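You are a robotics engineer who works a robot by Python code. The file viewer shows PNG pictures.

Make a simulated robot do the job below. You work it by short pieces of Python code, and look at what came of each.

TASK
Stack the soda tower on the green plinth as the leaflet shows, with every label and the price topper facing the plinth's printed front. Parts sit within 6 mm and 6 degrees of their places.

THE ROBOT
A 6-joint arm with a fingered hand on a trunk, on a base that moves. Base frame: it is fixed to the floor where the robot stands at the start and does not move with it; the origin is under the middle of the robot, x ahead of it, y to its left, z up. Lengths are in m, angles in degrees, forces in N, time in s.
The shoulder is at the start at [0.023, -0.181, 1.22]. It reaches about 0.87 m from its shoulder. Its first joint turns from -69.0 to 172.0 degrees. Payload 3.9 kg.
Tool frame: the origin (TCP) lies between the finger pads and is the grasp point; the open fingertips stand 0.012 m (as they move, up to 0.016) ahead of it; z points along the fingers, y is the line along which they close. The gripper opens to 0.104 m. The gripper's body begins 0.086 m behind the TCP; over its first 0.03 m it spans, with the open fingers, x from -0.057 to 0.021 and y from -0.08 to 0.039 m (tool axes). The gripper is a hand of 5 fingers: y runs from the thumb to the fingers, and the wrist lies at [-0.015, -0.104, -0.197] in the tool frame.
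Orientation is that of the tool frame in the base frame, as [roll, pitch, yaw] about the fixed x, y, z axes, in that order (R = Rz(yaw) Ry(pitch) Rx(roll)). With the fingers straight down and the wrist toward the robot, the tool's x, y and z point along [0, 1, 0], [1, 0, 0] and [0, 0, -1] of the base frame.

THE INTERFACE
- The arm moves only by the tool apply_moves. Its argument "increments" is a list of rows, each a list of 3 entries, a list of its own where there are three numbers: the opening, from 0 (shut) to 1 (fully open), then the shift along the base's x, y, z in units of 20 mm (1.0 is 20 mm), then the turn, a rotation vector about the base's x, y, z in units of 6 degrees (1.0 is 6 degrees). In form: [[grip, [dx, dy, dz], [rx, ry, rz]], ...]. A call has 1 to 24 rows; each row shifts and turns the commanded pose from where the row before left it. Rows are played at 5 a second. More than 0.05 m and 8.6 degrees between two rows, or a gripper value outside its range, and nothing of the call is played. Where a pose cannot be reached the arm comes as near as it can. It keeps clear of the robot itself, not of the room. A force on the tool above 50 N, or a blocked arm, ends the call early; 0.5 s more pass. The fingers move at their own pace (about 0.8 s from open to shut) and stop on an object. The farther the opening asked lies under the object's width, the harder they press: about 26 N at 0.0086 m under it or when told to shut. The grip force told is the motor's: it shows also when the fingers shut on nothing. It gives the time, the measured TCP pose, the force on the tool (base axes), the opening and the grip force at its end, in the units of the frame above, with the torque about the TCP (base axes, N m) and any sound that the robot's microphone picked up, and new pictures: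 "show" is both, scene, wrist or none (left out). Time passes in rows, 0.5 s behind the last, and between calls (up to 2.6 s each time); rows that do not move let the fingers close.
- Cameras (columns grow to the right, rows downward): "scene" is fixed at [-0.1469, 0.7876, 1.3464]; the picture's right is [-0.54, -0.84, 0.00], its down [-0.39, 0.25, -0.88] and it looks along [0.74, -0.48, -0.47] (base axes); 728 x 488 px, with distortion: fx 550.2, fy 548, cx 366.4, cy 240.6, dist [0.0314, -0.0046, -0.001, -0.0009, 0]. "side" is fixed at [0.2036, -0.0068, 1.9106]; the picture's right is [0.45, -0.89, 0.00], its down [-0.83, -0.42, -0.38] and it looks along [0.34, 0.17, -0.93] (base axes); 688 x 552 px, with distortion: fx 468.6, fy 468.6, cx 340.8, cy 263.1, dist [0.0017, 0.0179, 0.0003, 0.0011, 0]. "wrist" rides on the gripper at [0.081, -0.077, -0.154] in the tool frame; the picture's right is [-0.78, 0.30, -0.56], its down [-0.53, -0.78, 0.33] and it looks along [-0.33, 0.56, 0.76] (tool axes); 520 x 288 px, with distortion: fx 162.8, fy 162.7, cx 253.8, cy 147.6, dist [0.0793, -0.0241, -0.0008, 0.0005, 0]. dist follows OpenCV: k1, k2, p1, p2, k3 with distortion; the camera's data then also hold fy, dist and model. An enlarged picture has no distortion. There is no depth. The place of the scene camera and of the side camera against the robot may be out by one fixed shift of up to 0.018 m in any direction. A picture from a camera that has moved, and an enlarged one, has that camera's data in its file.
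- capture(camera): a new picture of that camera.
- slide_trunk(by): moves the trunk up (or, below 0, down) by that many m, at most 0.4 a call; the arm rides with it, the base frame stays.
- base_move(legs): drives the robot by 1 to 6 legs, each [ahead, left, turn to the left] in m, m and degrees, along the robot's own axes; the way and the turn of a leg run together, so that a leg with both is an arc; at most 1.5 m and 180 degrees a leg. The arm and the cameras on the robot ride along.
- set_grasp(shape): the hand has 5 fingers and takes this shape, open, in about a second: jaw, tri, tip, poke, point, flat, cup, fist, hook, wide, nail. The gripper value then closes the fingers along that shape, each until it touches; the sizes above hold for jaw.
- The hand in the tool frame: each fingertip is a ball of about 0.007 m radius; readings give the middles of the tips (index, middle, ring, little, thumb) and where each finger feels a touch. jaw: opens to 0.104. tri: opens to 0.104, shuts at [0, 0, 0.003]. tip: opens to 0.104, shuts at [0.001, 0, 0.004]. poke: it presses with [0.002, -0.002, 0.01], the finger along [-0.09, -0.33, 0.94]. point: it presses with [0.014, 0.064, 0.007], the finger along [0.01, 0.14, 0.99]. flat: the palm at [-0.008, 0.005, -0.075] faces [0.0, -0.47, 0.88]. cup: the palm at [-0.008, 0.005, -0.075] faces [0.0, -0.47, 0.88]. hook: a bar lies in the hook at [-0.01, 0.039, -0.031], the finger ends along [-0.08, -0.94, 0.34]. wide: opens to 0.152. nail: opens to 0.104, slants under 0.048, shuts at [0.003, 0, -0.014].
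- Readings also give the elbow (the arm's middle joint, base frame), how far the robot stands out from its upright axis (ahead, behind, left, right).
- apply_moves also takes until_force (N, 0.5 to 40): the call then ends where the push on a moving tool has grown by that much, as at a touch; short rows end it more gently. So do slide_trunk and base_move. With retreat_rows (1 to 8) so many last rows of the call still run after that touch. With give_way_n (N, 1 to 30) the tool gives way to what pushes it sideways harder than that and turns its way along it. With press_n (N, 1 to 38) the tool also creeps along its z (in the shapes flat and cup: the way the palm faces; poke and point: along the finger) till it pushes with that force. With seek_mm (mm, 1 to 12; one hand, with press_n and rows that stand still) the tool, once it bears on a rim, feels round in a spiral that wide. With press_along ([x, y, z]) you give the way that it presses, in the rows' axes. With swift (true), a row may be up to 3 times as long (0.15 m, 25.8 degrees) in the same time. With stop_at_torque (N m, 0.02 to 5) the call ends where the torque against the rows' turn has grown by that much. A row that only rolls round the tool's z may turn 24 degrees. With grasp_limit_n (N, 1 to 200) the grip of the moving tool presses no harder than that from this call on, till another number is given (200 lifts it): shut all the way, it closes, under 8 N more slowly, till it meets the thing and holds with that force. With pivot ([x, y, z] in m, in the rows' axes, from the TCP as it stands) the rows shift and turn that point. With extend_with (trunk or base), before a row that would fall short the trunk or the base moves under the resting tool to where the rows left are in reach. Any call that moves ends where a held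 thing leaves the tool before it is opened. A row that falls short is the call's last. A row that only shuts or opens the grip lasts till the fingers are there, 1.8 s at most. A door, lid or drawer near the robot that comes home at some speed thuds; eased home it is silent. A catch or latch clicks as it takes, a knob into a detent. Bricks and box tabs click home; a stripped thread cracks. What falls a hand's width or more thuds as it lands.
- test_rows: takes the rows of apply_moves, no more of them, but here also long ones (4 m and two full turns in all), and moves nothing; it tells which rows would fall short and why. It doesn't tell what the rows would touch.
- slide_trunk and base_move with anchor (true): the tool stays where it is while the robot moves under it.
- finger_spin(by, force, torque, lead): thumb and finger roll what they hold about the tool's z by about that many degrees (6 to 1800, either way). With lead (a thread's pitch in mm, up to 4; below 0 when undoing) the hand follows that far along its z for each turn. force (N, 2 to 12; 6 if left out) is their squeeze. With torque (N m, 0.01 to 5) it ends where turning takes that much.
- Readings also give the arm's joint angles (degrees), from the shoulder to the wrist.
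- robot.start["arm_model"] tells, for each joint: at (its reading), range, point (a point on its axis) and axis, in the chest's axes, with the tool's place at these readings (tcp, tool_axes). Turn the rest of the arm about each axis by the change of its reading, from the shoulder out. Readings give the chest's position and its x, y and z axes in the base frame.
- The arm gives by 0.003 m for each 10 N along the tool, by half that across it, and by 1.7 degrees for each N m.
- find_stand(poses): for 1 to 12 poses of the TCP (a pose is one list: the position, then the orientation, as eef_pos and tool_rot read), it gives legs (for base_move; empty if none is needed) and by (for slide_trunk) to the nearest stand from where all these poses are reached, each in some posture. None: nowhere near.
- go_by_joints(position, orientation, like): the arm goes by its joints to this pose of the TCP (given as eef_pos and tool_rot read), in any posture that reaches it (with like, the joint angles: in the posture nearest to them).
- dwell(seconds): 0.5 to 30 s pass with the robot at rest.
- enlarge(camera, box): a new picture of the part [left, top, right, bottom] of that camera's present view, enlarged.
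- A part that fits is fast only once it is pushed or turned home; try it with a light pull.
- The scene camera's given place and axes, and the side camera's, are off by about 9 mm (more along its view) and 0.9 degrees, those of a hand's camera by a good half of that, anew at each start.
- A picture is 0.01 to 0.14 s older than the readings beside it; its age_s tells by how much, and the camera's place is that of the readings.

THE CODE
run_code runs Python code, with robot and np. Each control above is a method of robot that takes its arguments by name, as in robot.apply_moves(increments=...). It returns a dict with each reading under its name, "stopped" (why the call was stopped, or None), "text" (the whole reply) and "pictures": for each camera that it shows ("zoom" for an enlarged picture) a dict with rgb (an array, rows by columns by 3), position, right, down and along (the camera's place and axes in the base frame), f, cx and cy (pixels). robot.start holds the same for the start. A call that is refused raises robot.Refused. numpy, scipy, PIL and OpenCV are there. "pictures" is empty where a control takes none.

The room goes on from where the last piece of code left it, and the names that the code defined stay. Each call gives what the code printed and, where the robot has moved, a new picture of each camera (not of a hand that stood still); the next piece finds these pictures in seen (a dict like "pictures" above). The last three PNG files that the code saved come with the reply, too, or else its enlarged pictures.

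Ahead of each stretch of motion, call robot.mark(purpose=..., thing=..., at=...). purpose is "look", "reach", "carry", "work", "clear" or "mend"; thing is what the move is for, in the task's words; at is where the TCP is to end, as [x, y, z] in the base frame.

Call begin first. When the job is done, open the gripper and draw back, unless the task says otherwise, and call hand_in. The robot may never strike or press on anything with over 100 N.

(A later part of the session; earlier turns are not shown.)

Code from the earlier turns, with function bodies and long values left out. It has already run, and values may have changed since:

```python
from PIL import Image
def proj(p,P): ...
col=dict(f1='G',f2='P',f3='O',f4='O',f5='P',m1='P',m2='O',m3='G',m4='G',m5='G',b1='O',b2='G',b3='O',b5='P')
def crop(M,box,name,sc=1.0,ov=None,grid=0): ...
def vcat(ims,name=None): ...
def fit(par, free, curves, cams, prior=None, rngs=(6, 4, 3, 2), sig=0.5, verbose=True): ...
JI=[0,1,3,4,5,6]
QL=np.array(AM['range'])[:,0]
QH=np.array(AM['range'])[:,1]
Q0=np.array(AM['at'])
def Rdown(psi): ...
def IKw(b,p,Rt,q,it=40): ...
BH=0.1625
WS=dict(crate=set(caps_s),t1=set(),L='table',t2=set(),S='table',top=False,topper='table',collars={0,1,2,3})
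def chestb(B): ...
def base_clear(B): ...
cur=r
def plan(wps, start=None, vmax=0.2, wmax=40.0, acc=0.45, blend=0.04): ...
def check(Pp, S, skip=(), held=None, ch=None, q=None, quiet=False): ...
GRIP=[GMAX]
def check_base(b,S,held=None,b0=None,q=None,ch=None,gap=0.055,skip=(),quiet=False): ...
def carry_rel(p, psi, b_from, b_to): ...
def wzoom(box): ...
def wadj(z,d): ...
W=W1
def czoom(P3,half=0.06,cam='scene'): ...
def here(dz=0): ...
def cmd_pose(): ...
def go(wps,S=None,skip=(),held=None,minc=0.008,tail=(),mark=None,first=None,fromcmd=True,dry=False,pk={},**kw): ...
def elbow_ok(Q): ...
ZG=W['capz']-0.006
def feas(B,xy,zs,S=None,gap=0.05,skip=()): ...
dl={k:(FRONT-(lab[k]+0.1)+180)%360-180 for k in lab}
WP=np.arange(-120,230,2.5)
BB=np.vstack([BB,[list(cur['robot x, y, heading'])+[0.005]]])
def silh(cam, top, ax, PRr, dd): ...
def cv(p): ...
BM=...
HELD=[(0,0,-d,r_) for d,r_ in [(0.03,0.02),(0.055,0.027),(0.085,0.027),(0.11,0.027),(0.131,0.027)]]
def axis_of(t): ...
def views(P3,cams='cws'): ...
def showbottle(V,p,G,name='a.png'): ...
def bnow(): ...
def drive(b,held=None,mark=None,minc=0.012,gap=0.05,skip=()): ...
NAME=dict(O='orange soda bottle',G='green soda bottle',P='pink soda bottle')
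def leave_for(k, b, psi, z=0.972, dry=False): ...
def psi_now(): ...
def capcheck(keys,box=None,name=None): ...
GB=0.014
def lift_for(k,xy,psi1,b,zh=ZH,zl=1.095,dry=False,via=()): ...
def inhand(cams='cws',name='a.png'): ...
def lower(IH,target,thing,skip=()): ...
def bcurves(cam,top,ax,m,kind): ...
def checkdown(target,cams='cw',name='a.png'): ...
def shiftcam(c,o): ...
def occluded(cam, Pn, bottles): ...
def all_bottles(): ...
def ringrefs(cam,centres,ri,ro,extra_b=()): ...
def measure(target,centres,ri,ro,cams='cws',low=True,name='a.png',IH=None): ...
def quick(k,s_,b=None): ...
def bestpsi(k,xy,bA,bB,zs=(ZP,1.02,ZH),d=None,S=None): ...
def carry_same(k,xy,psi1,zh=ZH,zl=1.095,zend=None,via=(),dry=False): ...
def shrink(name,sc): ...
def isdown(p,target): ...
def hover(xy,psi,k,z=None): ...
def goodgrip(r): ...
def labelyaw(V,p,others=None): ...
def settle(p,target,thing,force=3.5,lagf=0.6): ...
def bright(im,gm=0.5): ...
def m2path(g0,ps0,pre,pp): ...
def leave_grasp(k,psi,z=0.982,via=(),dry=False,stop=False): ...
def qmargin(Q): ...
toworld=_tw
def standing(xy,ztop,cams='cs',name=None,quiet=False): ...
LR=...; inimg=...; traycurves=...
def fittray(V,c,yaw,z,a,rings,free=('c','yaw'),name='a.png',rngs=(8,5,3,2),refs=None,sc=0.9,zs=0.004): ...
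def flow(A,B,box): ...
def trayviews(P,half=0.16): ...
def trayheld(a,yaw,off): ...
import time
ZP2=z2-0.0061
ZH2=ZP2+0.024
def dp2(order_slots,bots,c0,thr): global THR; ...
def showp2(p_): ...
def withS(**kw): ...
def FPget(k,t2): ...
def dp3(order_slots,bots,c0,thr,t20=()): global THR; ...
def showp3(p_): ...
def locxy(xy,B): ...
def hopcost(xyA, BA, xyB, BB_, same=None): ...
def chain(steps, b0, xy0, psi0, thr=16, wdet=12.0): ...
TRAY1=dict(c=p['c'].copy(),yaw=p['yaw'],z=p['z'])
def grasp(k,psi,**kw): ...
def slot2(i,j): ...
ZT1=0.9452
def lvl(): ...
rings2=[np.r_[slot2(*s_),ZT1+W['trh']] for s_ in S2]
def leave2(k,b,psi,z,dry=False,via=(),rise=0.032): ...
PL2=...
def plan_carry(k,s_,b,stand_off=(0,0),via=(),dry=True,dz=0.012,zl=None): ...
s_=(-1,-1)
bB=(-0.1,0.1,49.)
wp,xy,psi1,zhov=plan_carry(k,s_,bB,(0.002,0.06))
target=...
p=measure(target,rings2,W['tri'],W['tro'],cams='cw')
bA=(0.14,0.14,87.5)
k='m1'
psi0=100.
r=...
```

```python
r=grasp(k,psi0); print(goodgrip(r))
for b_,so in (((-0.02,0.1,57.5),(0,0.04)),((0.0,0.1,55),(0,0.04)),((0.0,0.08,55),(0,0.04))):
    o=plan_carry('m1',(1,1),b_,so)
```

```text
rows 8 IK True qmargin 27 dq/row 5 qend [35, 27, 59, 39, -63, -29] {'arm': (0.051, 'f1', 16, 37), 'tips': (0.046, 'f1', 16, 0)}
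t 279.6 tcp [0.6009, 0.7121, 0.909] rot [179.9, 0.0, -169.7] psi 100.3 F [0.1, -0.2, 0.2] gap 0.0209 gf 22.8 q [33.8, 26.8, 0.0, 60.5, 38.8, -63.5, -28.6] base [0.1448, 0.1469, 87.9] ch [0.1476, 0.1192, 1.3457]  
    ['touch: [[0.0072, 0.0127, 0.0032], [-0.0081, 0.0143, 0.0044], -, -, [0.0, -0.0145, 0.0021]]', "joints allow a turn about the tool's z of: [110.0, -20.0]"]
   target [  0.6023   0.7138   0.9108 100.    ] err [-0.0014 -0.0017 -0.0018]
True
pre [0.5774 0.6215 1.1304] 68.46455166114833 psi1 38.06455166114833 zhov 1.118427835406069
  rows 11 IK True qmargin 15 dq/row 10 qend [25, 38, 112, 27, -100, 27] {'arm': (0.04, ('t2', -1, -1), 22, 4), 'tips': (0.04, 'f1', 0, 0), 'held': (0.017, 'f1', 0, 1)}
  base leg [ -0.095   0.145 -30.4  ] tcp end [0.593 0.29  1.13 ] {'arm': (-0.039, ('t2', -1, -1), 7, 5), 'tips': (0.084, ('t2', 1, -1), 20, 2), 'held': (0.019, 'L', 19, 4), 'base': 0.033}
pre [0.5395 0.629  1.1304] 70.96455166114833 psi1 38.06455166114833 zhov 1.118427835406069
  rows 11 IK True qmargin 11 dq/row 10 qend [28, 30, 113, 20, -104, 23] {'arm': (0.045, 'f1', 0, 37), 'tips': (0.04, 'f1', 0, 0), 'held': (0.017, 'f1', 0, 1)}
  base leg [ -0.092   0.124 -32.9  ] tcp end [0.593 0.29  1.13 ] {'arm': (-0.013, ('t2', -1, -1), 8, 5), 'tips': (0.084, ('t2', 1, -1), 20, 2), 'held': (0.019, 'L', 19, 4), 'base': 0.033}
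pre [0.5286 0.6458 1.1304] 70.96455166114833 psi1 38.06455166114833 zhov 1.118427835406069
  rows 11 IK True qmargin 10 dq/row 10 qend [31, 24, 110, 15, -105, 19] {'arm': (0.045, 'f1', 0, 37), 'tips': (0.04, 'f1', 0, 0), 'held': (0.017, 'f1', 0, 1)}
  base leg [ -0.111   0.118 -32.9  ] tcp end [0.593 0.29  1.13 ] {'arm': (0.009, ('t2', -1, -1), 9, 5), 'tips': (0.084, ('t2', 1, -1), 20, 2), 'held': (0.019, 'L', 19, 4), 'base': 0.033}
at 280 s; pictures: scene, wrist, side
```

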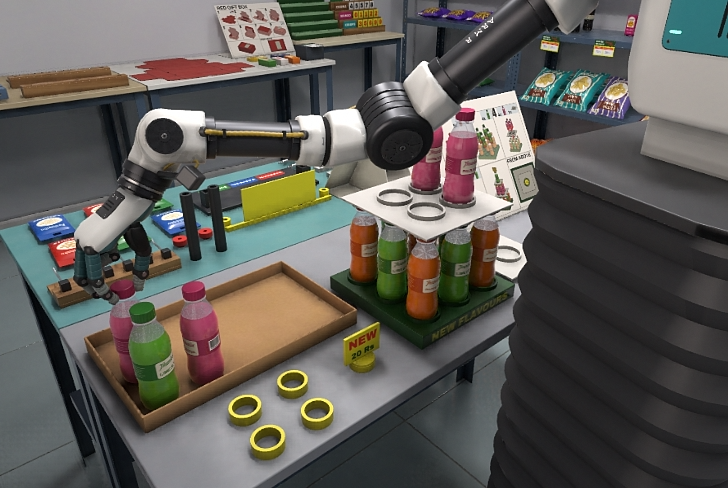

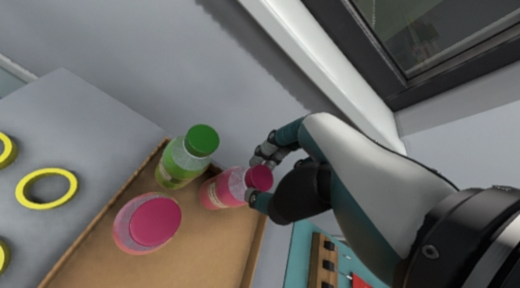

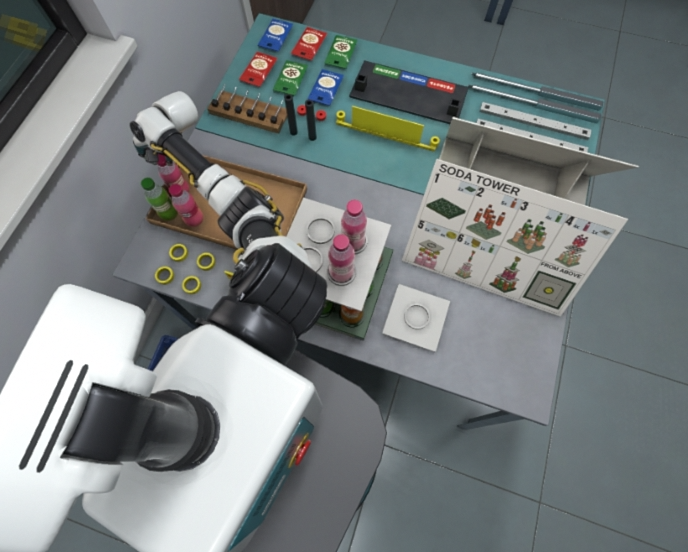

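```python
print(QL,QH)
def chest_now(): return (np.array(cur['chest position']),np.array(cur['chest axes']).T)
def eval_transfer(wp0,b,pend,psiend,wp1,S,held,gap=0.03,mid=None,g=None,skip0=(),skip1=(),b0=None,q0=None,start=None,ch=None):
    # wp0: waypoints before the pre-pose; pend/psiend: pose at the drive's end; wp1: waypoints after it
    b0=np.array(bnow() if b0 is None else b0,float); g=GRIP[0] if g is None else g
    start=start or dict(p=here(),psi=psi_now(),g=g); ch=ch or chest_now()
    pre,pp=carry_rel(pend,psiend,b0,b)
    Pa=plan(list(wp0)+[dict(p=pre,psi=pp)],start,acc=0.35)
    ok,Qa,oa=check(Pa[::2] if len(Pa)%2 else np.vstack([Pa[::2],Pa[-1:]]),S,skip=skip0,held=held,quiet=True,q=q0,ch=ch)
    if not ok: return None
    cl=[oa['arm'][0]]; q=Qa[-1]; bb=b0; hl=[oa.get('held',(1,))[0]]; bc=[]
    for bt in ([mid] if mid is not None else [])+[b]:
        ob,ch=check_base(bt,S,held=held,b0=bb,q=q,ch=ch,gap=gap,quiet=True); bb=np.array(bt,float); cl+=[ob['arm'][0],ob['tips'][0]]; bc.append(ob['base']); hl.append(ob.get('held',(1,))[0])
    Pb=plan(wp1,dict(p=np.array(pend),psi=psiend,g=g),acc=0.35)
    ok,Qb,oc=check(Pb[::2] if len(Pb)%2 else np.vstack([Pb[::2],Pb[-1:]]),S,skip=skip1,held=held,quiet=True,q=q,ch=ch)
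    if not ok: return None
    Qall=np.vstack([Qa,Qb])
    return dict(drive=min(cl[1:]),a=oa['arm'][0],c=oc['arm'][0],held=min(hl[1:]),heldA=hl[0],base=min(bc),qm=float(qmargin(Qall).min()),qe=float(qmargin(Qb[-1:]).min()),el=float(elbow_ok(Qall).min()),rows=(len(Pa)-1,len(Pb)-1),pre=pre.round(3),pp=round(pp,1),qend=Qb[-1][JI].round())
k='m1'; s_=(1,1); xy=slot2(*s_); h=here(); ps=psi_now(); psi1=ps+dl[k]; zhov=ZT1+0.017+BH-(W['capz']-h[2]); S=withS(crate=WS['crate']-{k})
rng=np.random.default_rng(0); out=[]; t0=time.time()
while time.time()-t0<50:
    b=np.array([rng.uniform(-0.12,0.06),rng.uniform(0.0,0.13),rng.uniform(45,75)]); so=np.array([rng.uniform(-0.02,0.08),rng.uniform(0.02,0.2)]); dps=rng.uniform(0,30); z=zhov+0.012
    if base_clear(np.r_[b,0][None])[0]<0.03: continue
    e=eval_transfer([dict(p=[h[0],h[1],1.11],psi=ps-10,b=0.02)],b,np.r_[xy+so,z],psi1+dps,[dict(p=np.r_[xy,z-0.003],psi=psi1,b=0.012),dict(p=np.r_[xy,zhov],psi=psi1)],S,HELD)
    if e: out.append((min(e['drive'],e['a'],e['c']+0.01,0.055)*1000+min(e['qm'],18)*1.5-sum(e['rows'])*0.7-np.linalg.norm(b[:2]-bnow()[:2])*30,b.round(3),so.round(3),round(dps),e))
out.sort(key=lambda t:-t[0]); print(len(out))
for o in out[:6]: print(o)
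```

```text
[ -66.  -23.    0.    2. -164. -115. -172.] [170. 147.   0. 144. 164. 115. 172.]
446
(np.float64(54.66803633795497), array([-0.065,  0.059, 53.801]), array([-0.001,  0.055]), 11, {'drive': 0.045, 'a': 0.045, 'c': 0.053, 'held': 0.019, 'heldA': 0.018, 'base': 0.033, 'qm': 18.894890282798755, 'qe': 19.68687456749643, 'el': 0.16431948318327402, 'rows': (10, 5), 'pre': array([0.551, 0.719, 1.13 ]), 'pp': np.float64(83.5), 'qend': array([ 34.,  30.,  98.,  21., -95.,  15.])})
(np.float64(54.54166571400973), array([-0.06 ,  0.11 , 53.832]), array([0.039, 0.083]), 3, {'drive': 0.048, 'a': 0.045, 'c': 0.053, 'held': 0.02, 'heldA': 0.018, 'base': 0.032, 'qm': 20.238760712490233, 'qe': 22.8984019228578, 'el': 0.17896788074683453, 'rows': (10, 6), 'pre': array([0.593, 0.721, 1.13 ]), 'pp': np.float64(75.4), 'qend': array([ 24.,  44., 106.,  33., -92.,  24.])})
(np.float64(54.46889230168824), array([-0.053,  0.065, 47.907]), array([0.011, 0.027]), 5, {'drive': 0.06, 'a': 0.045, 'c': 0.053, 'held': 0.019, 'heldA': 0.018, 'base': 0.033, 'qm': 17.59779654686777, 'qe': 17.904586016861174, 'el': 0.12775107403282285, 'rows': (11, 4), 'pre': array([0.512, 0.732, 1.13 ]), 'pp': np.float64(82.6), 'qend': array([ 39.,  19.,  95.,  13., -97.,   9.])})
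(np.float64(54.42897278337825), array([-0.055,  0.075, 60.835]), array([0.016, 0.135]), 20, {'drive': 0.051, 'a': 0.045, 'c': 0.053, 'held': 0.05, 'heldA': 0.018, 'base': 0.033, 'qm': 22.336000485710443, 'qe': 22.947523889497532, 'el': 0.18181971922670184, 'rows': (9, 7), 'pre': array([0.595, 0.725, 1.13 ]), 'pp': np.float64(85.4), 'qend': array([ 15.,  57., 110.,  40., -85.,  37.])})
(np.float64(54.39449554674502), array([-0.061,  0.108, 49.812]), array([0.032, 0.081]), 1, {'drive': 0.075, 'a': 0.045, 'c': 0.053, 'held': 0.02, 'heldA': 0.018, 'base': 0.033, 'qm': 17.92529938249632, 'qe': 19.07932028025887, 'el': 0.13915482512688623, 'rows': (10, 6), 'pre': array([0.547, 0.746, 1.13 ]), 'pp': np.float64(77.4), 'qend': array([ 32.,  32., 102.,  25., -96.,  15.])})
(np.float64(54.390544491308574), array([-0.063,  0.034, 56.881]), array([0.004, 0.081]), 17, {'drive': 0.059, 'a': 0.045, 'c': 0.053, 'held': 0.02, 'heldA': 0.018, 'base': 0.033, 'qm': 19.080473631449095, 'qe': 20.02459805964442, 'el': 0.15843685198622084, 'rows': (10, 5), 'pre': array([0.557, 0.742, 1.13 ]), 'pp': np.float64(85.8), 'qend': array([ 34.,  31.,  97.,  20., -95.,  18.])})
at 280 s; pictures: none, as the robot has not moved
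```

```python
def do_carry(k,s_,b,so,dps,zl=1.11,dry=False):
    xy=slot2(*s_); h=here(); ps=psi_now(); psi1=ps+dl[k]; zhov=ZT1+0.017+BH-(W['capz']-h[2]); S=withS(crate=WS['crate']-{k}); z=zhov+0.012
    pre,pp=carry_rel(np.r_[xy+so,z],psi1+dps,bnow(),b)
    wp0=[dict(p=[h[0],h[1],zl],psi=ps+np.clip(pp-ps,-25,25)*0.6,b=0.02)]
    wp1=[dict(p=np.r_[xy,z-0.003],psi=psi1,b=0.012),dict(p=np.r_[xy,zhov],psi=psi1)]
    e=eval_transfer(wp0,b,np.r_[xy+so,z],psi1+dps,wp1,S,HELD); print(e)
    if dry or not e or e['drive']<0.03: return None
    WS['crate']=WS['crate']-{k}
    r=go(wp0+[dict(p=pre,psi=pp)],held=HELD,mark=('carry',NAME[col[k]]),pk=dict(acc=0.35))
    if not r or r['stopped']: return None
    r=drive(b,held=HELD,gap=0.03,mark=('carry',NAME[col[k]],np.r_[xy+so,z]),minc=0.015)
    if not r or r['stopped']: return None
    r=go(wp1,held=HELD,mark=('carry',NAME[col[k]]),pk=dict(acc=0.35))
    return np.r_[xy,ZT1] if r and not r['stopped'] else None
target=do_carry('m1',(1,1),(-0.06,0.09,52.),np.array([0.018,0.07]),6)
if target is not None: p=measure(target,rings2,W['tri'],W['tro'],cams='cw')
```

```text
{'drive': 0.055, 'a': 0.045, 'c': 0.053, 'held': 0.019, 'heldA': 0.018, 'base': 0.033, 'qm': 18.24613782339165, 'qe': 19.242097984652347, 'el': 0.15629456971067843, 'rows': (10, 5), 'pre': array([0.553, 0.727, 1.13 ]), 'pp': np.float64(80.0), 'qend': array([ 31.,  33., 102.,  25., -96.,  17.])}
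  rows 10 IK True qmargin 21 dq/row 6 qend [45, 22, 86, 17, -94, 4] {'arm': (0.045, 'f1', 0, 37), 'tips': (0.04, 'f1', 0, 0), 'held': (0.017, 'f1', 0, 1)}
t 282.6 tcp [0.5537, 0.7275, 1.1312] rot [-179.9, 0.2, 169.7] psi 79.7 F [0.4, 0.0, -2.9] gap 0.0205 gf 17.9 q [44.7, 21.5, 0.0, 86.8, 16.3, -94.8, 4.5] base [0.1448, 0.1469, 87.9] ch [0.1453, 0.1213, 1.3451]  
    ['touch: [[0.0077, 0.0129, 0.0039], [-0.0079, 0.0141, 0.0042], -, -, [-0.0006, -0.0148, 0.0034]]', "joints allow a turn about the tool's z of: [110.0, -80.0]"]
   target [ 0.5534  0.7272  1.1304 79.9646] err [0.0003 0.0003 0.0008]
  base leg [ -0.126   0.176 -35.9  ] tcp end [0.607 0.324 1.135] {'arm': (0.06, ('t2', -1, -1), 11, 5), 'tips': (0.113, ('t2', 1, -1), 20, 2), 'held': (0.024, 'L', 20, 4), 'base': 0.033}
t 285.4 tcp [0.612, 0.3214, 1.1321] rot [-179.9, 0.3, 133.7] psi 43.7 F [0.3, 0.0, -2.5] gap 0.0206 gf 18.3 q [44.7, 21.4, 0.0, 86.6, 16.2, -94.7, 4.5] base [-0.062, 0.0933, 51.6] ch [-0.0733, 0.0702, 1.3453]  
    ['touch: [[0.0073, 0.0131, 0.0037], [-0.0088, 0.0138, 0.0044], -, -, [0.0, -0.0145, 0.0018]]']
  rows 5 IK True qmargin 18 dq/row 6 qend [31, 33, 102, 25, -96, 17] {'arm': (0.053, ('t2', 1, -1), 10, 31), 'tips': (0.045, ('t2', 1, -1), 10, 2), 'held': (0.007, 'L', 10, 4)}
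t 287.6 tcp [0.5933, 0.2509, 1.1176] rot [-179.9, 0.1, 128.4] psi 38.4 F [-0.8, -0.3, -3.7] gap 0.02 gf 17.3 q [31.0, 32.7, 0.0, 102.9, 24.6, -96.5, 16.6] base [-0.0619, 0.0933, 51.6] ch [-0.0736, 0.0682, 1.3454]  
    ['touch: [[0.0067, 0.0118, 0.004], [-0.0075, 0.0136, 0.0041], -, -, [-0.0005, -0.0153, 0.0037]]', "joints allow a turn about the tool's z of: [80.0, -80.0]"]
   target [ 0.5932  0.2504  1.1184 38.0646] err [ 0.0001  0.0005 -0.0008]
   o [-2.4  1.9  1.4] [ 0.18  0.24 -0.03] cmd-meas [-0.7  0.1  0.1] tilt [-0.58  1.16] bottom-target [-1.7  1.4 17.4] label {'cL': -0.8, 'wL': -0.8}
at 288 s; pictures: scene, wrist, side, a.png
```

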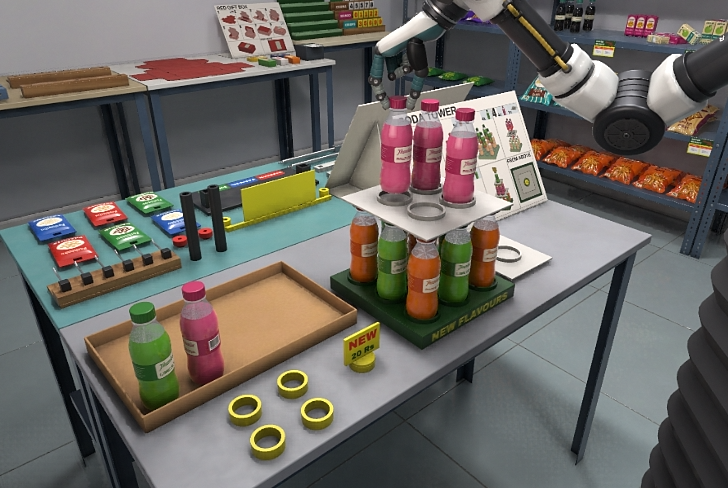

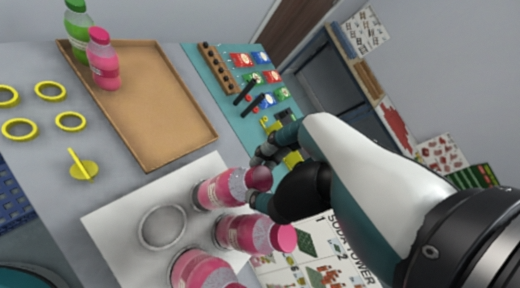

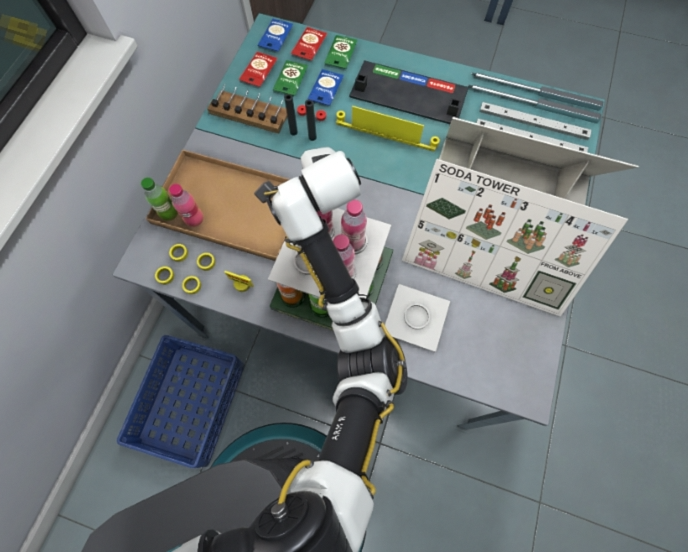

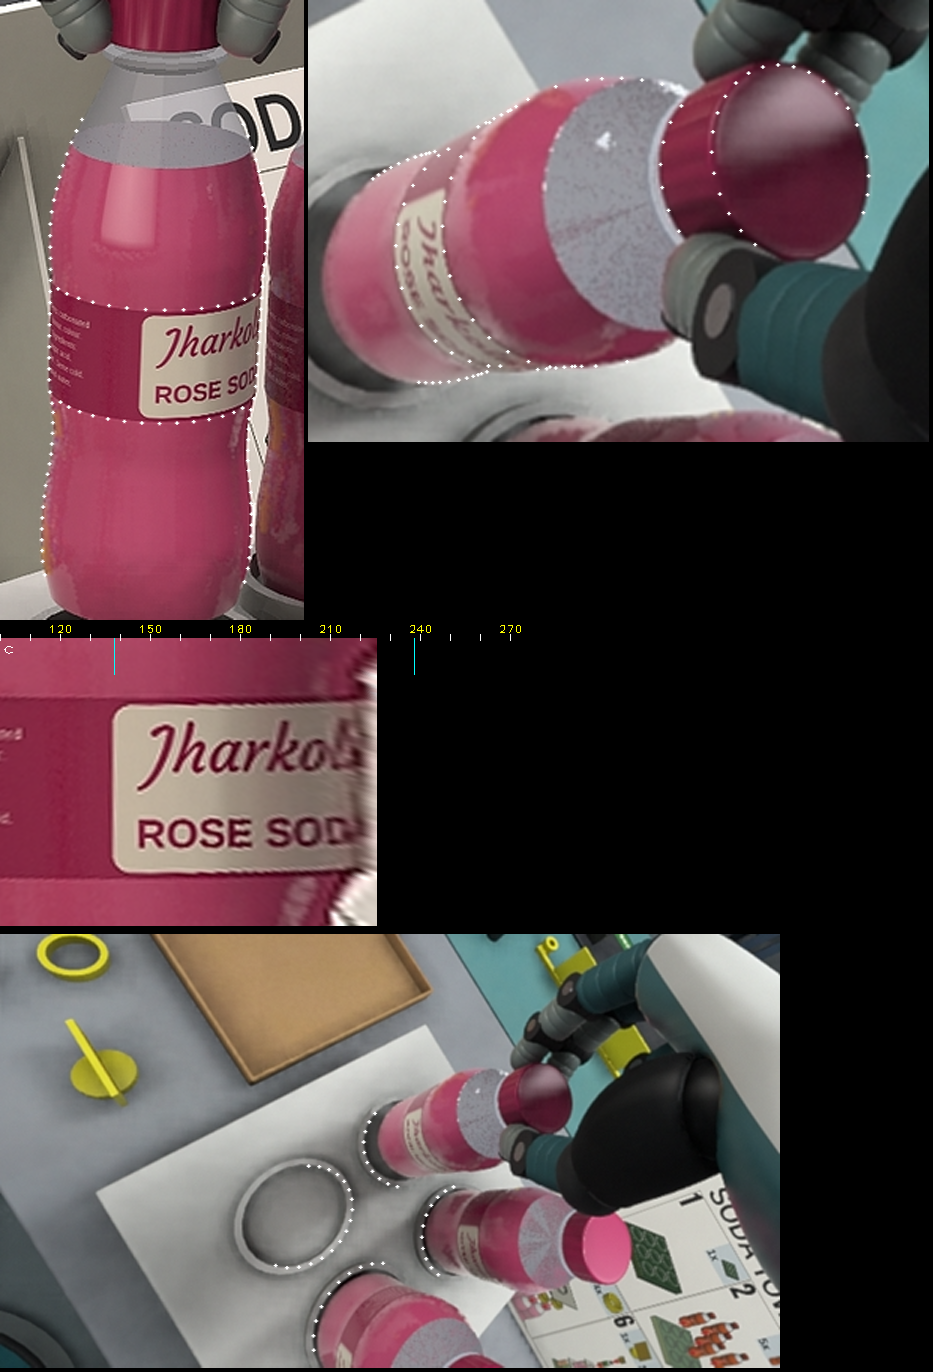

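```python
r=settle(p,target,NAME['P'],lagf=0.5)
p=measure(target,rings2,W['tri'],W['tro'],cams='cw'); print(isdown(p,target))
WS['t2']=WS['t2']|{(1,1)}
```

```text
settled: tcp [0.5932, 0.2525, 1.1013] aim [0.5937 0.2526 1.0986] F [0.1, -0.4, -0.2] no stop
   o [-1.8  3.9  0.4] [ 0.17  0.24 -0.04] cmd-meas [ 0.1  0.6 -2.5] tilt [-0.97  0.64] bottom-target [-2.2  2.1  0.9] label {'cL': -0.1, 'wL': -0.6}
False
at 289 s; pictures: scene, wrist, side, a.png
```

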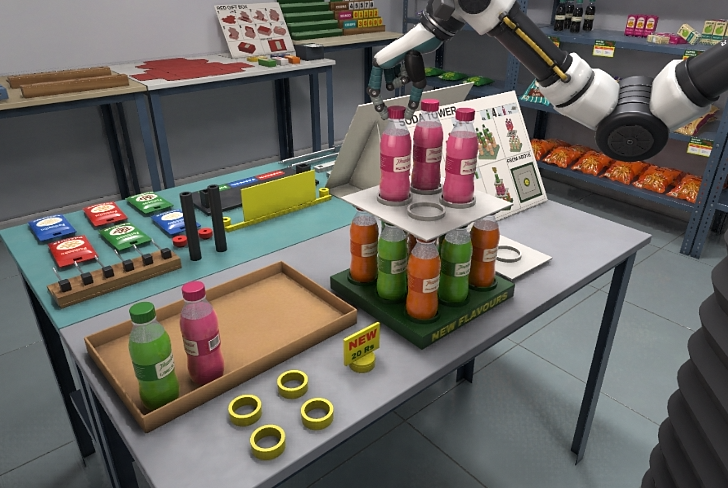

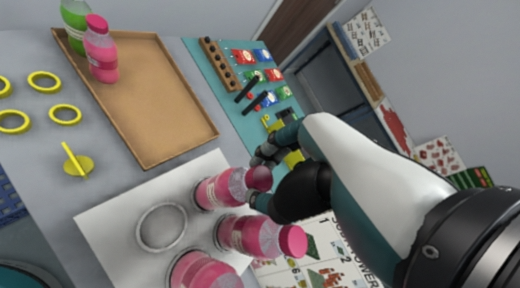

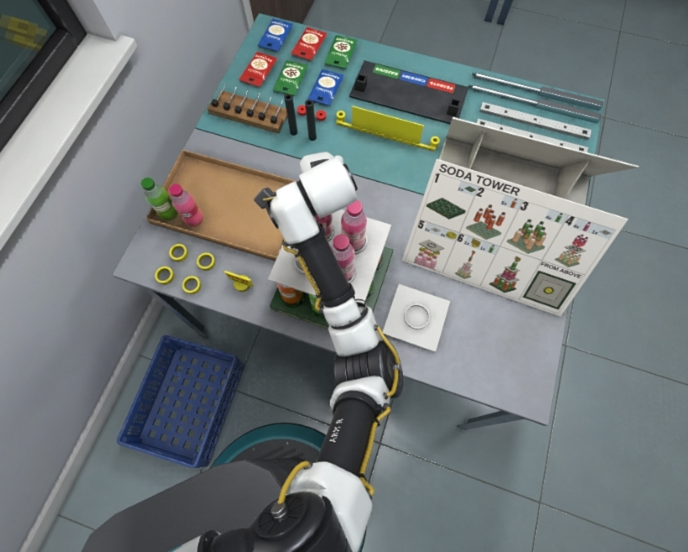

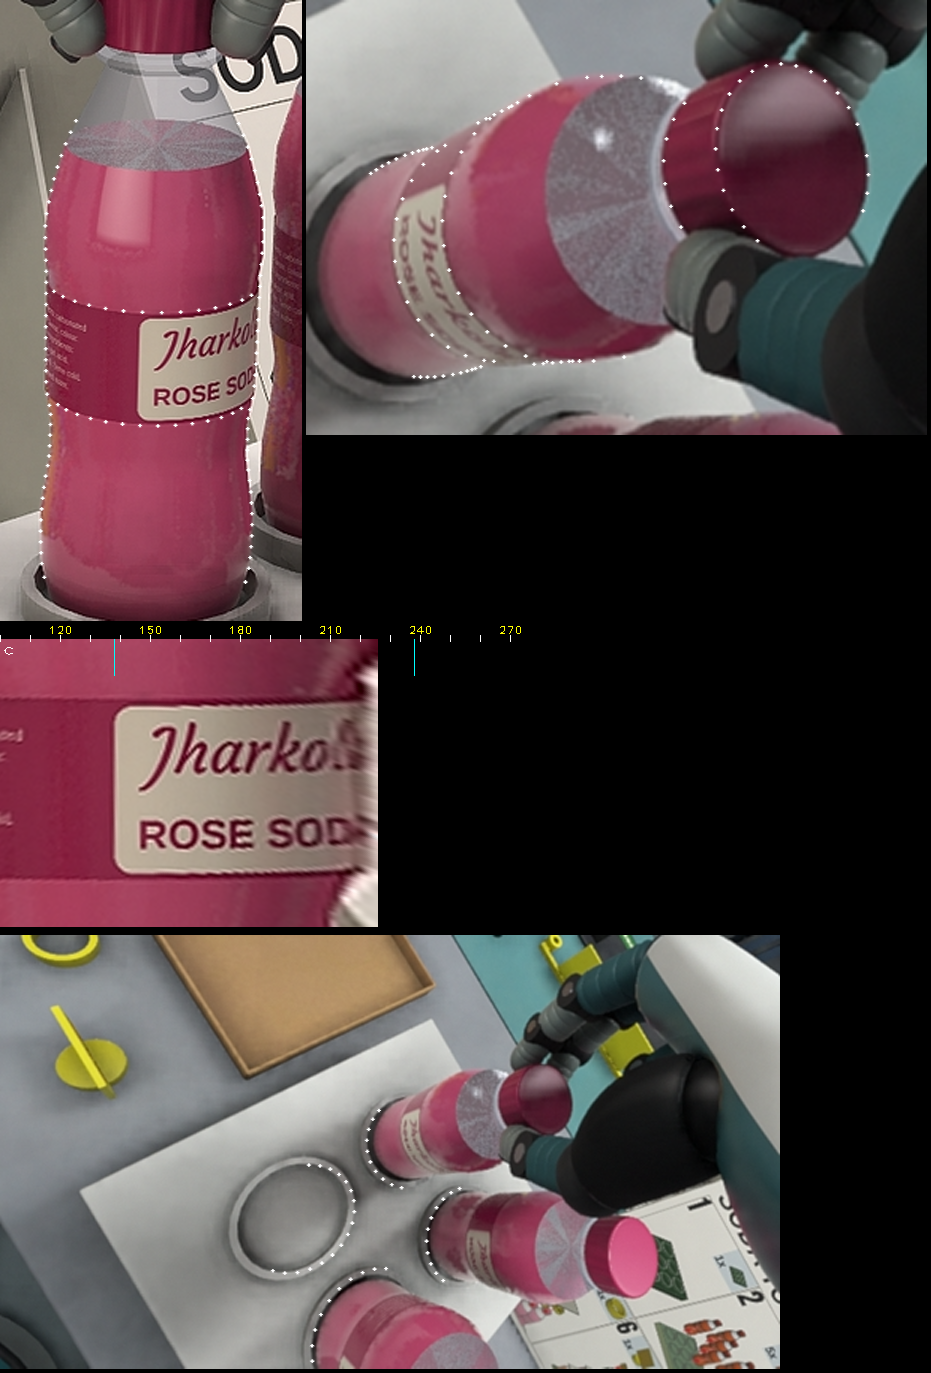

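```python
WS['t2']=WS['t2']-{(1,1)}
def measure2(target,cams='cw',name='a.png',refs_fn=None,box=(70,115,300,288)):
    V=views(here(-0.075),cams); V['r']=wadj(wzoom(list(box)),W['dW']); m=dict(BM); m['low']=True
    top0=here(0.005); t0=np.zeros(2); others=all_bottles(); masks={}
    C0=refs_fn(V['r']) if refs_fn else traycurves(V['r'],TRAY1['c'],TRAY1['yaw'],TRAY1['z'],W['La'],LR)
    refs=[(x[0][mk],x[1][mk]) for x in C0 for mk in [x[2]&inimg(V['r'],x[0])&~occluded(V['r'],x[0],others+[top0])] if mk.any()]
    for k_ in V:
        if k_!='r': masks[k_]=[~occluded(V[k_],x[0],others) for x in bcurves(V[k_],top0,axis_of(t0),m,k_)]
    cm=lambda p:{k_:(shiftcam(c_,p['o']) if k_ in 'wr' else c_) for k_,c_ in V.items()}
    def cv(p):
        Cm=cm(p); C=[('r',*x) for x in refs]
        for k_ in masks: C+=[(k_,x[0][mk],x[1][mk]) for x,mk in zip(bcurves(Cm[k_],p['top'],axis_of(p['t']),m,k_),masks[k_])]
        return C
    p=dict(top=top0.copy(),t=t0.copy(),o=np.zeros(6))
    p,G=fit(p,['top','t','o'],cv,cm,lambda q:np.r_[(q['top']-top0)/0.004,q['t']/0.05,q['o'][:3]/0.0012,q['o'][3:]/0.003],rngs=(10,7,5,3,2),sig=0.7,verbose=False)
    ax=axis_of(p['t']); Cm=cm(p); Vb={k_:Cm[k_] for k_ in masks}; p['ly']=labelyaw(Vb,p); p['ax']=ax; p['bottom']=p['top']+BH*ax
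    print('   o',(p['o'][:3]*1000).round(1),np.degrees(p['o'][3:]).round(2),'cmd-meas',((cmd_pose()-here())*1000).round(1),'tilt',np.degrees(p['t']).round(2),'top-target',((p['top']-target)[:2]*1000).round(1),'bottom-target',((p['bottom']-target)*1000).round(1),'label',p['ly'])
    showbottle(Vb,p,G,'t.png'); im=np.array(Image.open('t.png')); vcat([im,crop(Cm['r'],[0,0,999,999],None,2,[(proj(Cm['r'],G['r'][0]),(255,0,0))])],name); import os; os.remove('t.png')
    return p
p=measure2(target)
z=czoom(target+[0,0,0.01],0.04); Image.fromarray(z['rgb']).save('b.png')
```

```text
o [ 0.9  1.9 -0.7] [-0.08  0.04  0.07] cmd-meas [ 0.1  0.6 -2.5] tilt [-0.75  0.43] top-target [ 3.4 -1.7] bottom-target [ 1.2 -0.5 -0.4] label {'cL': -0.3, 'wL': -0.3}
at 289 s; pictures: scene, wrist, side, a.png, b.png
```

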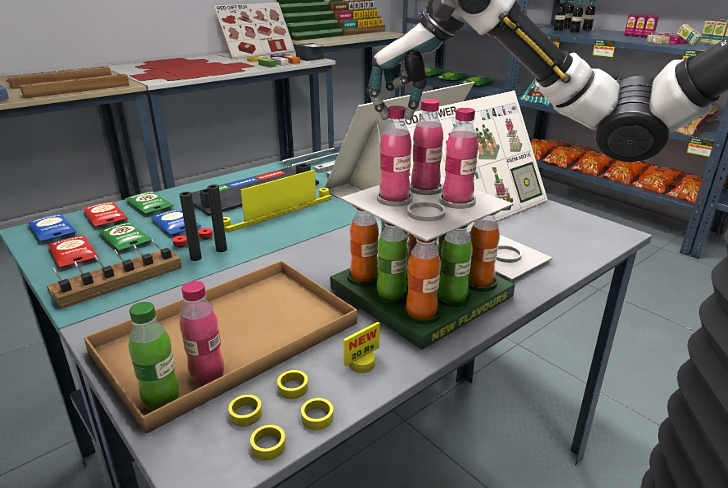

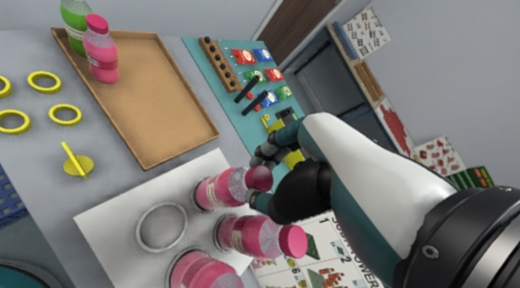

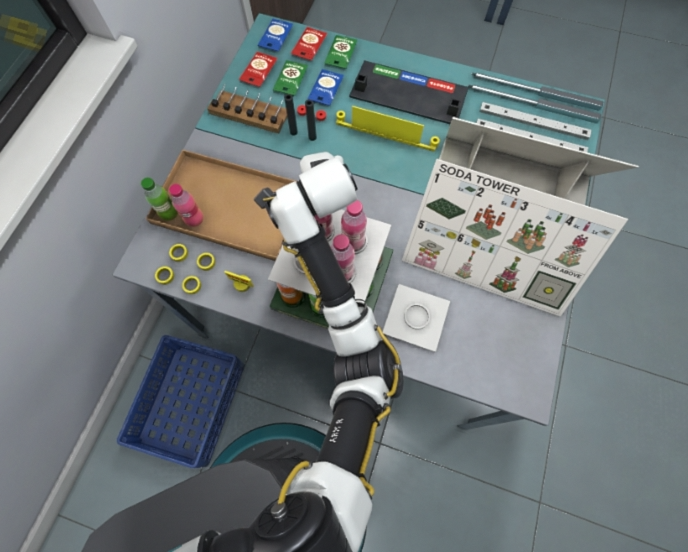

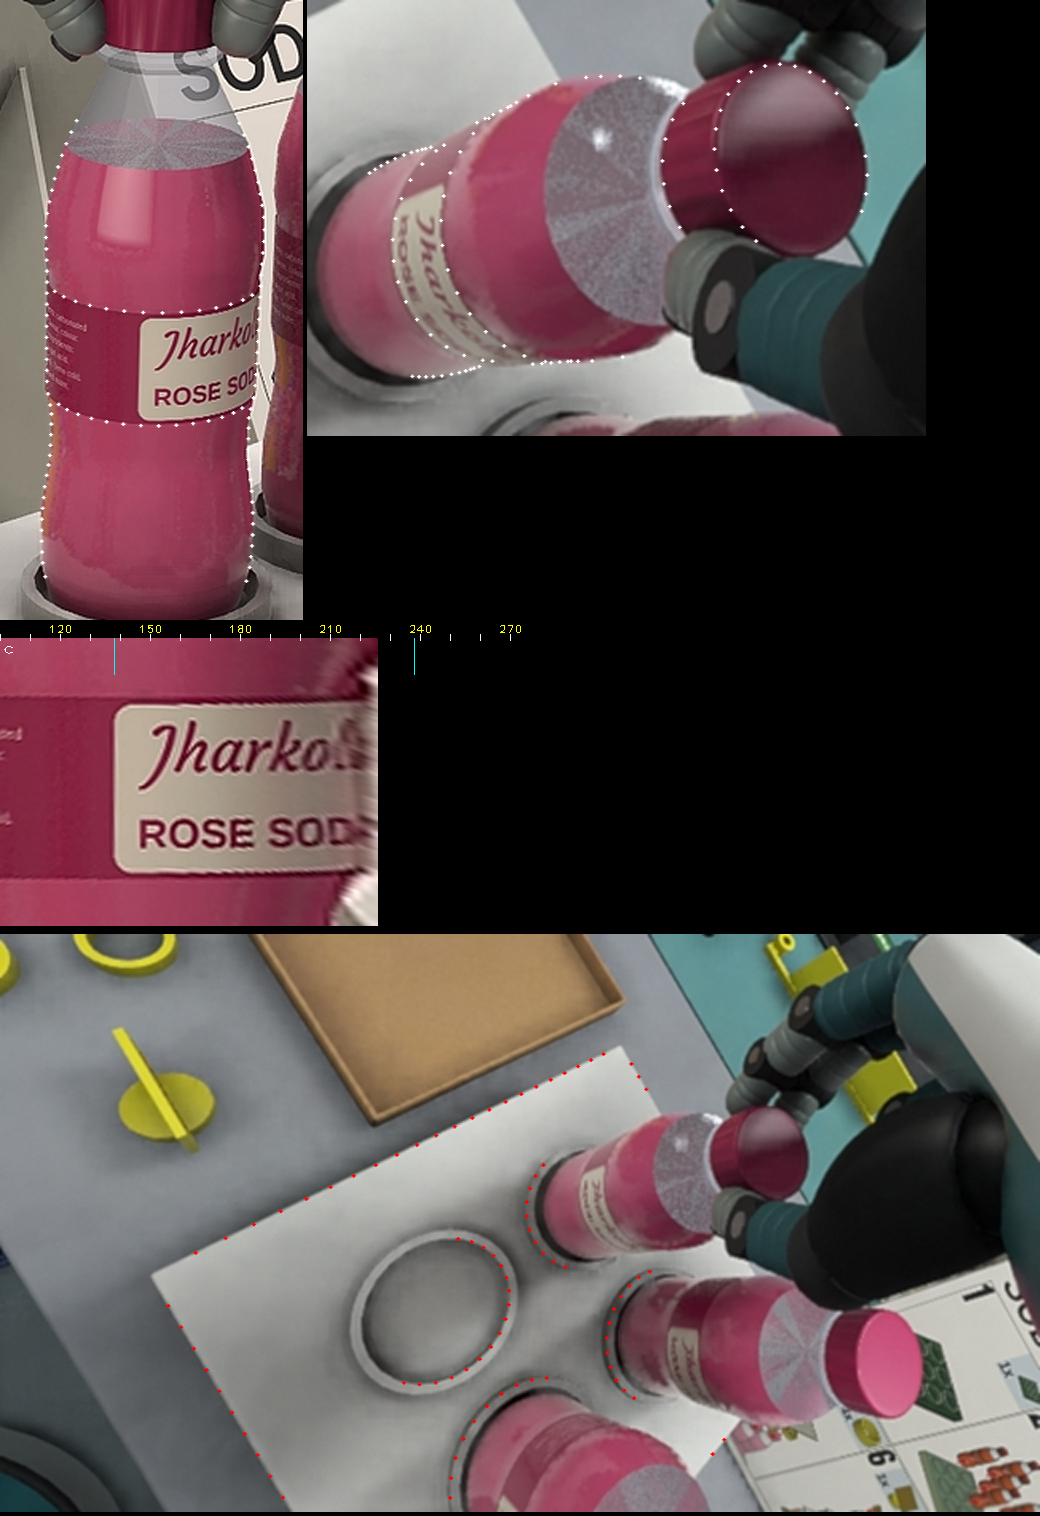

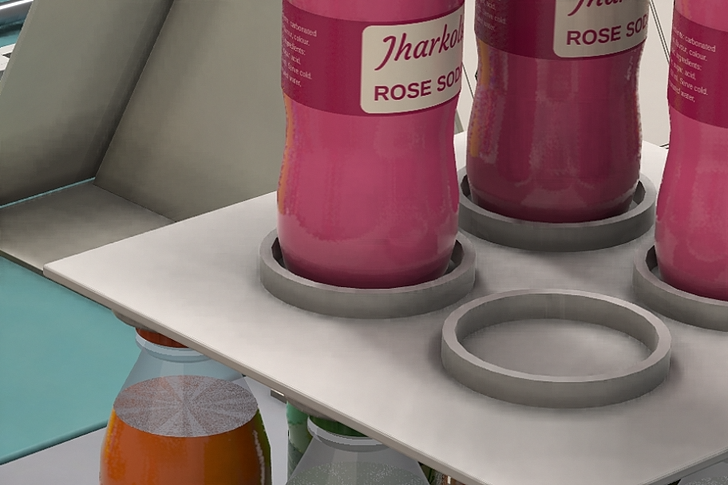

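```python
WS['t2']=WS['t2']|{(1,1)}
k='f2'; s_=(-1,1); xy=slot2(*s_)
Fp=FPget(k,WS['t2']); Fs=feas(BB,xy,(ZP2,ZH2),WS)
MA=toworld(Fp,BB); MB=toworld(Fs,BB,dl[k])
m=np.minimum(MA,MB); i=m.max(1).argmax(); print('same stand',m.max(),BB[i],WP[m[i].argmax()])
o=chain([(W['k'+k],Fp,xy,Fs,dl[k])],bnow(),here()[:2],psi_now()); print(o)
for j in range(0,len(WP),4):
    if MA[:,j].max()>16 and MB[:,j].max()>16:
        print(WP[j],'A',(MA[:,j]>16).sum(),BB[MA[:,j].argmax(),:3].round(2),MA[:,j].max().round(),'B',(MB[:,j]>16).sum(),BB[MB[:,j].argmax(),:3].round(2),MB[:,j].max().round())
```

```text
same stand 11.556412589083877 [ 0.1    0.12  57.5    0.005] 72.5
(6.9, [([0.06, 0.12, 72.5], [0.02, 0.06, 57.5], 30.0, 23.9, 22.9)])
0.0 A 5 [ 0.02  0.12 87.5 ] 19.0 B 37 [-0.1   0.06 57.5 ] 26.0
10.0 A 18 [ 0.06  0.12 80.  ] 24.0 B 28 [-0.14  0.   65.  ] 25.0
20.0 A 31 [-0.02  0.1  95.  ] 28.0 B 20 [-0.1  0.  65. ] 23.0
30.0 A 41 [-0.02  0.1  95.  ] 32.0 B 15 [ 0.02  0.06 57.5 ] 23.0
40.0 A 47 [ 0.02  0.12 80.  ] 34.0 B 11 [ 0.02  0.   65.  ] 21.0
50.0 A 48 [ 0.02  0.12 80.  ] 36.0 B 6 [ 0.1  -0.06 72.5 ] 21.0
at 289 s; pictures: none, as the robot has not moved
```

```python
def state_at(b,p,psi,q0=None):
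    c,Rc=chestb(np.array([list(b)[:3]+[0.005]])); ch=(c[0],Rc[0]); q,ok=IKw(ch,p,Rdown(psi),np.array(Q0 if q0 is None else q0,float),80); return ch,q,ok
def sc_(e,extra=0): return min(e['drive'],e['a']+0.035,e['c']+0.01,0.05)*1000+min(e['qm'],18)*1.5-sum(e['rows'])*0.7+min(e['held'],0.02)*500-extra
h=here(); ps=psi_now(); rng=np.random.default_rng(1); outA=[]; t0=time.time(); tg=np.r_[W['k'+k],ZG]
while time.time()-t0<45:
    b=np.array([rng.uniform(-0.02,0.1),rng.uniform(0.06,0.135),rng.uniform(68,90)]); psi0=rng.uniform(5,35); z=rng.uniform(1.0,1.12)
    if base_clear(np.r_[b,0][None])[0]<0.03: continue
    so=np.array([rng.uniform(-0.02,0.06),rng.uniform(-0.12,0.)]); dps=rng.uniform(0,30)
    e=eval_transfer([dict(p=h+[0,0,0.034],psi=ps,b=0.01)],b,np.r_[tg[:2]+so,z],psi0+dps,[dict(p=tg+[0,0,0.04],psi=psi0,b=0.02),dict(p=tg,psi=psi0,v=0.08)],WS,None,gap=0.046,g=0.046,skip1=(k,))
    if e: outA.append((sc_(e,np.linalg.norm(b[:2]-bnow()[:2])*30+abs(b[2]-bnow()[2])*0.1),b.round(3),round(psi0),so.round(3),round(z,3),round(dps),e))
outA.sort(key=lambda t:-t[0]); print(len(outA))
for o in outA[:6]: print(o)
```

```text
725
(np.float64(69.08836783225489), array([ 0.023,  0.101, 76.102]), 31, array([ 0.031, -0.002]), 1.11, 22, {'drive': 0.061, 'a': 0.016, 'c': 0.039, 'held': 1, 'heldA': 1, 'base': 0.048, 'qm': 18.430727957554822, 'qe': 19.970679423589488, 'el': 0.08486986505301158, 'rows': (8, 9), 'pre': array([0.659, 0.343, 1.11 ]), 'pp': np.float64(28.4), 'qend': array([ 44.,   8.,  42., -21., -59.,  48.])})
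(np.float64(68.99679648312338), array([ 0.054,  0.131, 68.86 ]), 28, array([ 0.002, -0.025]), 1.042, 28, {'drive': 0.087, 'a': 0.016, 'c': 0.041, 'held': 1, 'heldA': 1, 'base': 0.031, 'qm': 17.984894695372034, 'qe': 21.276555179644596, 'el': 0.06709483434608937, 'rows': (9, 9), 'pre': array([0.55 , 0.399, 1.042]), 'pp': np.float64(38.8), 'qend': array([ 40.,  -2.,  48., -28., -62.,  49.])})
(np.float64(68.99494708151121), array([ 0.062,  0.125, 68.9  ]), 28, array([ 0.013, -0.005]), 1.037, 11, {'drive': 0.1, 'a': 0.016, 'c': 0.041, 'held': 1, 'heldA': 1, 'base': 0.038, 'qm': 17.64088284812952, 'qe': 20.331622284477216, 'el': 0.0739276021447429, 'rows': (10, 7), 'pre': array([0.561, 0.422, 1.037]), 'pp': np.float64(21.2), 'qend': array([ 41.,  -3.,  47., -30., -62.,  50.])})
(np.float64(68.90174966032016), array([ 0.037,  0.11 , 72.919]), 26, array([ 0.032, -0.002]), 1.118, 25, {'drive': 0.088, 'a': 0.016, 'c': 0.043, 'held': 1, 'heldA': 1, 'base': 0.048, 'qm': 17.761569955383493, 'qe': 19.231818930343053, 'el': 0.08897031606212258, 'rows': (8, 10), 'pre': array([0.63 , 0.378, 1.118]), 'pp': np.float64(29.9), 'qend': array([ 44.,   3.,  41., -27., -60.,  53.])})
(np.float64(68.45801956498521), array([-0.003,  0.105, 86.019]), 11, array([ 0.058, -0.035]), 1.11, 26, {'drive': 0.055, 'a': 0.016, 'c': 0.052, 'held': 1, 'heldA': 1, 'base': 0.045, 'qm': 18.050750674896406, 'qe': 20.29492134658654, 'el': 0.13602260234016575, 'rows': (9, 10), 'pre': array([0.715, 0.155, 1.11 ]), 'pp': np.float64(2.6), 'qend': array([ 41.,  18.,  42., -21., -69.,  70.])})
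(np.float64(68.44659078733861), array([ 0.052,  0.131, 73.422]), 24, array([ 0.011, -0.022]), 1.11, 27, {'drive': 0.064, 'a': 0.016, 'c': 0.044, 'held': 1, 'heldA': 1, 'base': 0.03, 'qm': 16.954262472945047, 'qe': 25.478944186839346, 'el': 0.06409840360815405, 'rows': (7, 9), 'pre': array([0.583, 0.349, 1.11 ]), 'pp': np.float64(28.9), 'qend': array([ 38.,   2.,  53., -27., -67.,  54.])})
at 289 s; pictures: none, as the robot has not moved
```

```python
bA=np.array([0.04,0.11,73.]); psi0=27.; psi1=psi0+dl[k]; zhov=ZT1+0.017+BH-0.0055
chA,qA,ok=state_at(bA,tg,psi0,[44,3,0,41,-27,-60,53]); print(ok,qA.round())
S=withS(crate=WS['crate']-{k}); outB=[]; t0=time.time()
while time.time()-t0<45:
    b=np.array([rng.uniform(-0.14,0.06),rng.uniform(0.0,0.13),rng.uniform(48,72)]); so=np.array([rng.uniform(-0.04,0.04),rng.uniform(0.03,0.2)]); dps=rng.uniform(-40,5); z=zhov+0.012
    if base_clear(np.r_[b,0][None])[0]<0.03: continue
    e=eval_transfer([dict(p=[tg[0],tg[1],1.09],psi=psi0+30,b=0.03)],b,np.r_[xy+so,z],psi1+dps,[dict(p=np.r_[xy,z-0.003],psi=psi1,b=0.012),dict(p=np.r_[xy,zhov],psi=psi1)],S,HELD,b0=bA,q0=qA,ch=chA,start=dict(p=tg,psi=psi0,g=GB),g=GB)
    if e and e['heldA']>0.012: outB.append((sc_(e,np.linalg.norm(b[:2]-bA[:2])*30+abs(b[2]-bA[2])*0.1),b.round(3),so.round(3),round(dps),e))
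outB.sort(key=lambda t:-t[0]); print(len(outB))
for o in outB[:6]: print(o)
```

```text
True [ 46.   3.   0.  39. -27. -59.  53.]
475
(np.float64(66.75128182563056), array([-0.086,  0.002, 66.524]), array([-0.008,  0.191]), -39, {'drive': 0.107, 'a': 0.041, 'c': 0.04, 'held': 0.101, 'heldA': 0.02, 'base': 0.048, 'qm': 16.651440293554458, 'qe': 20.74287628193717, 'el': 0.08760807886723476, 'rows': (10, 8), 'pre': array([0.582, 0.603, 1.131]), 'pp': np.float64(80.6), 'qend': array([ 28.,  59.,  91.,  85., -90., -39.])})
(np.float64(66.38007657924939), array([-0.083,  0.027, 64.434]), array([0.004, 0.166]), -37, {'drive': 0.077, 'a': 0.041, 'c': 0.04, 'held': 0.079, 'heldA': 0.02, 'base': 0.048, 'qm': 16.651440293554458, 'qe': 19.01560834242555, 'el': 0.08753749797197641, 'rows': (11, 8), 'pre': array([0.579, 0.575, 1.131]), 'pp': np.float64(84.9), 'qend': array([ 25.,  61.,  94.,  88., -89., -39.])})
(np.float64(65.55302530755637), array([-0.117,  0.034, 64.192]), array([-0.003,  0.159]), -29, {'drive': 0.075, 'a': 0.041, 'c': 0.04, 'held': 0.073, 'heldA': 0.02, 'base': 0.048, 'qm': 16.651440293554458, 'qe': 20.09219843793079, 'el': 0.08754815206189376, 'rows': (12, 7), 'pre': array([0.607, 0.567, 1.131]), 'pp': np.float64(92.9), 'qend': array([ 32.,  57.,  84.,  84., -95., -46.])})
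(np.float64(65.1843615178474), array([-0.095,  0.028, 62.477]), array([0.035, 0.116]), -37, {'drive': 0.054, 'a': 0.041, 'c': 0.04, 'held': 0.035, 'heldA': 0.02, 'base': 0.048, 'qm': 16.651440293554458, 'qe': 18.844475018885433, 'el': 0.08752328059494469, 'rows': (12, 8), 'pre': array([0.615, 0.551, 1.131]), 'pp': np.float64(87.2), 'qend': array([ 33.,  54.,  89.,  82., -96., -43.])})
(np.float64(64.89701164228025), array([-0.104,  0.011, 64.689]), array([0.002, 0.17 ]), -28, {'drive': 0.103, 'a': 0.041, 'c': 0.04, 'held': 0.082, 'heldA': 0.02, 'base': 0.048, 'qm': 16.651440293554458, 'qe': 19.276754889883904, 'el': 0.08755451961362853, 'rows': (12, 8), 'pre': array([0.598, 0.595, 1.131]), 'pp': np.float64(93.7), 'qend': array([ 34.,  54.,  85.,  81., -96., -44.])})
(np.float64(64.59858746035269), array([-0.04 ,  0.004, 62.761]), array([-0.005,  0.146]), -37, {'drive': 0.092, 'a': 0.041, 'c': 0.04, 'held': 0.062, 'heldA': 0.02, 'base': 0.048, 'qm': 15.278978650052139, 'qe': 21.139883414619092, 'el': 0.08757042532383341, 'rows': (11, 8), 'pre': array([0.515, 0.584, 1.131]), 'pp': np.float64(87.0), 'qend': array([ 28.,  52., 101.,  80., -94., -33.])})
at 289 s; pictures: none, as the robot has not moved
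```

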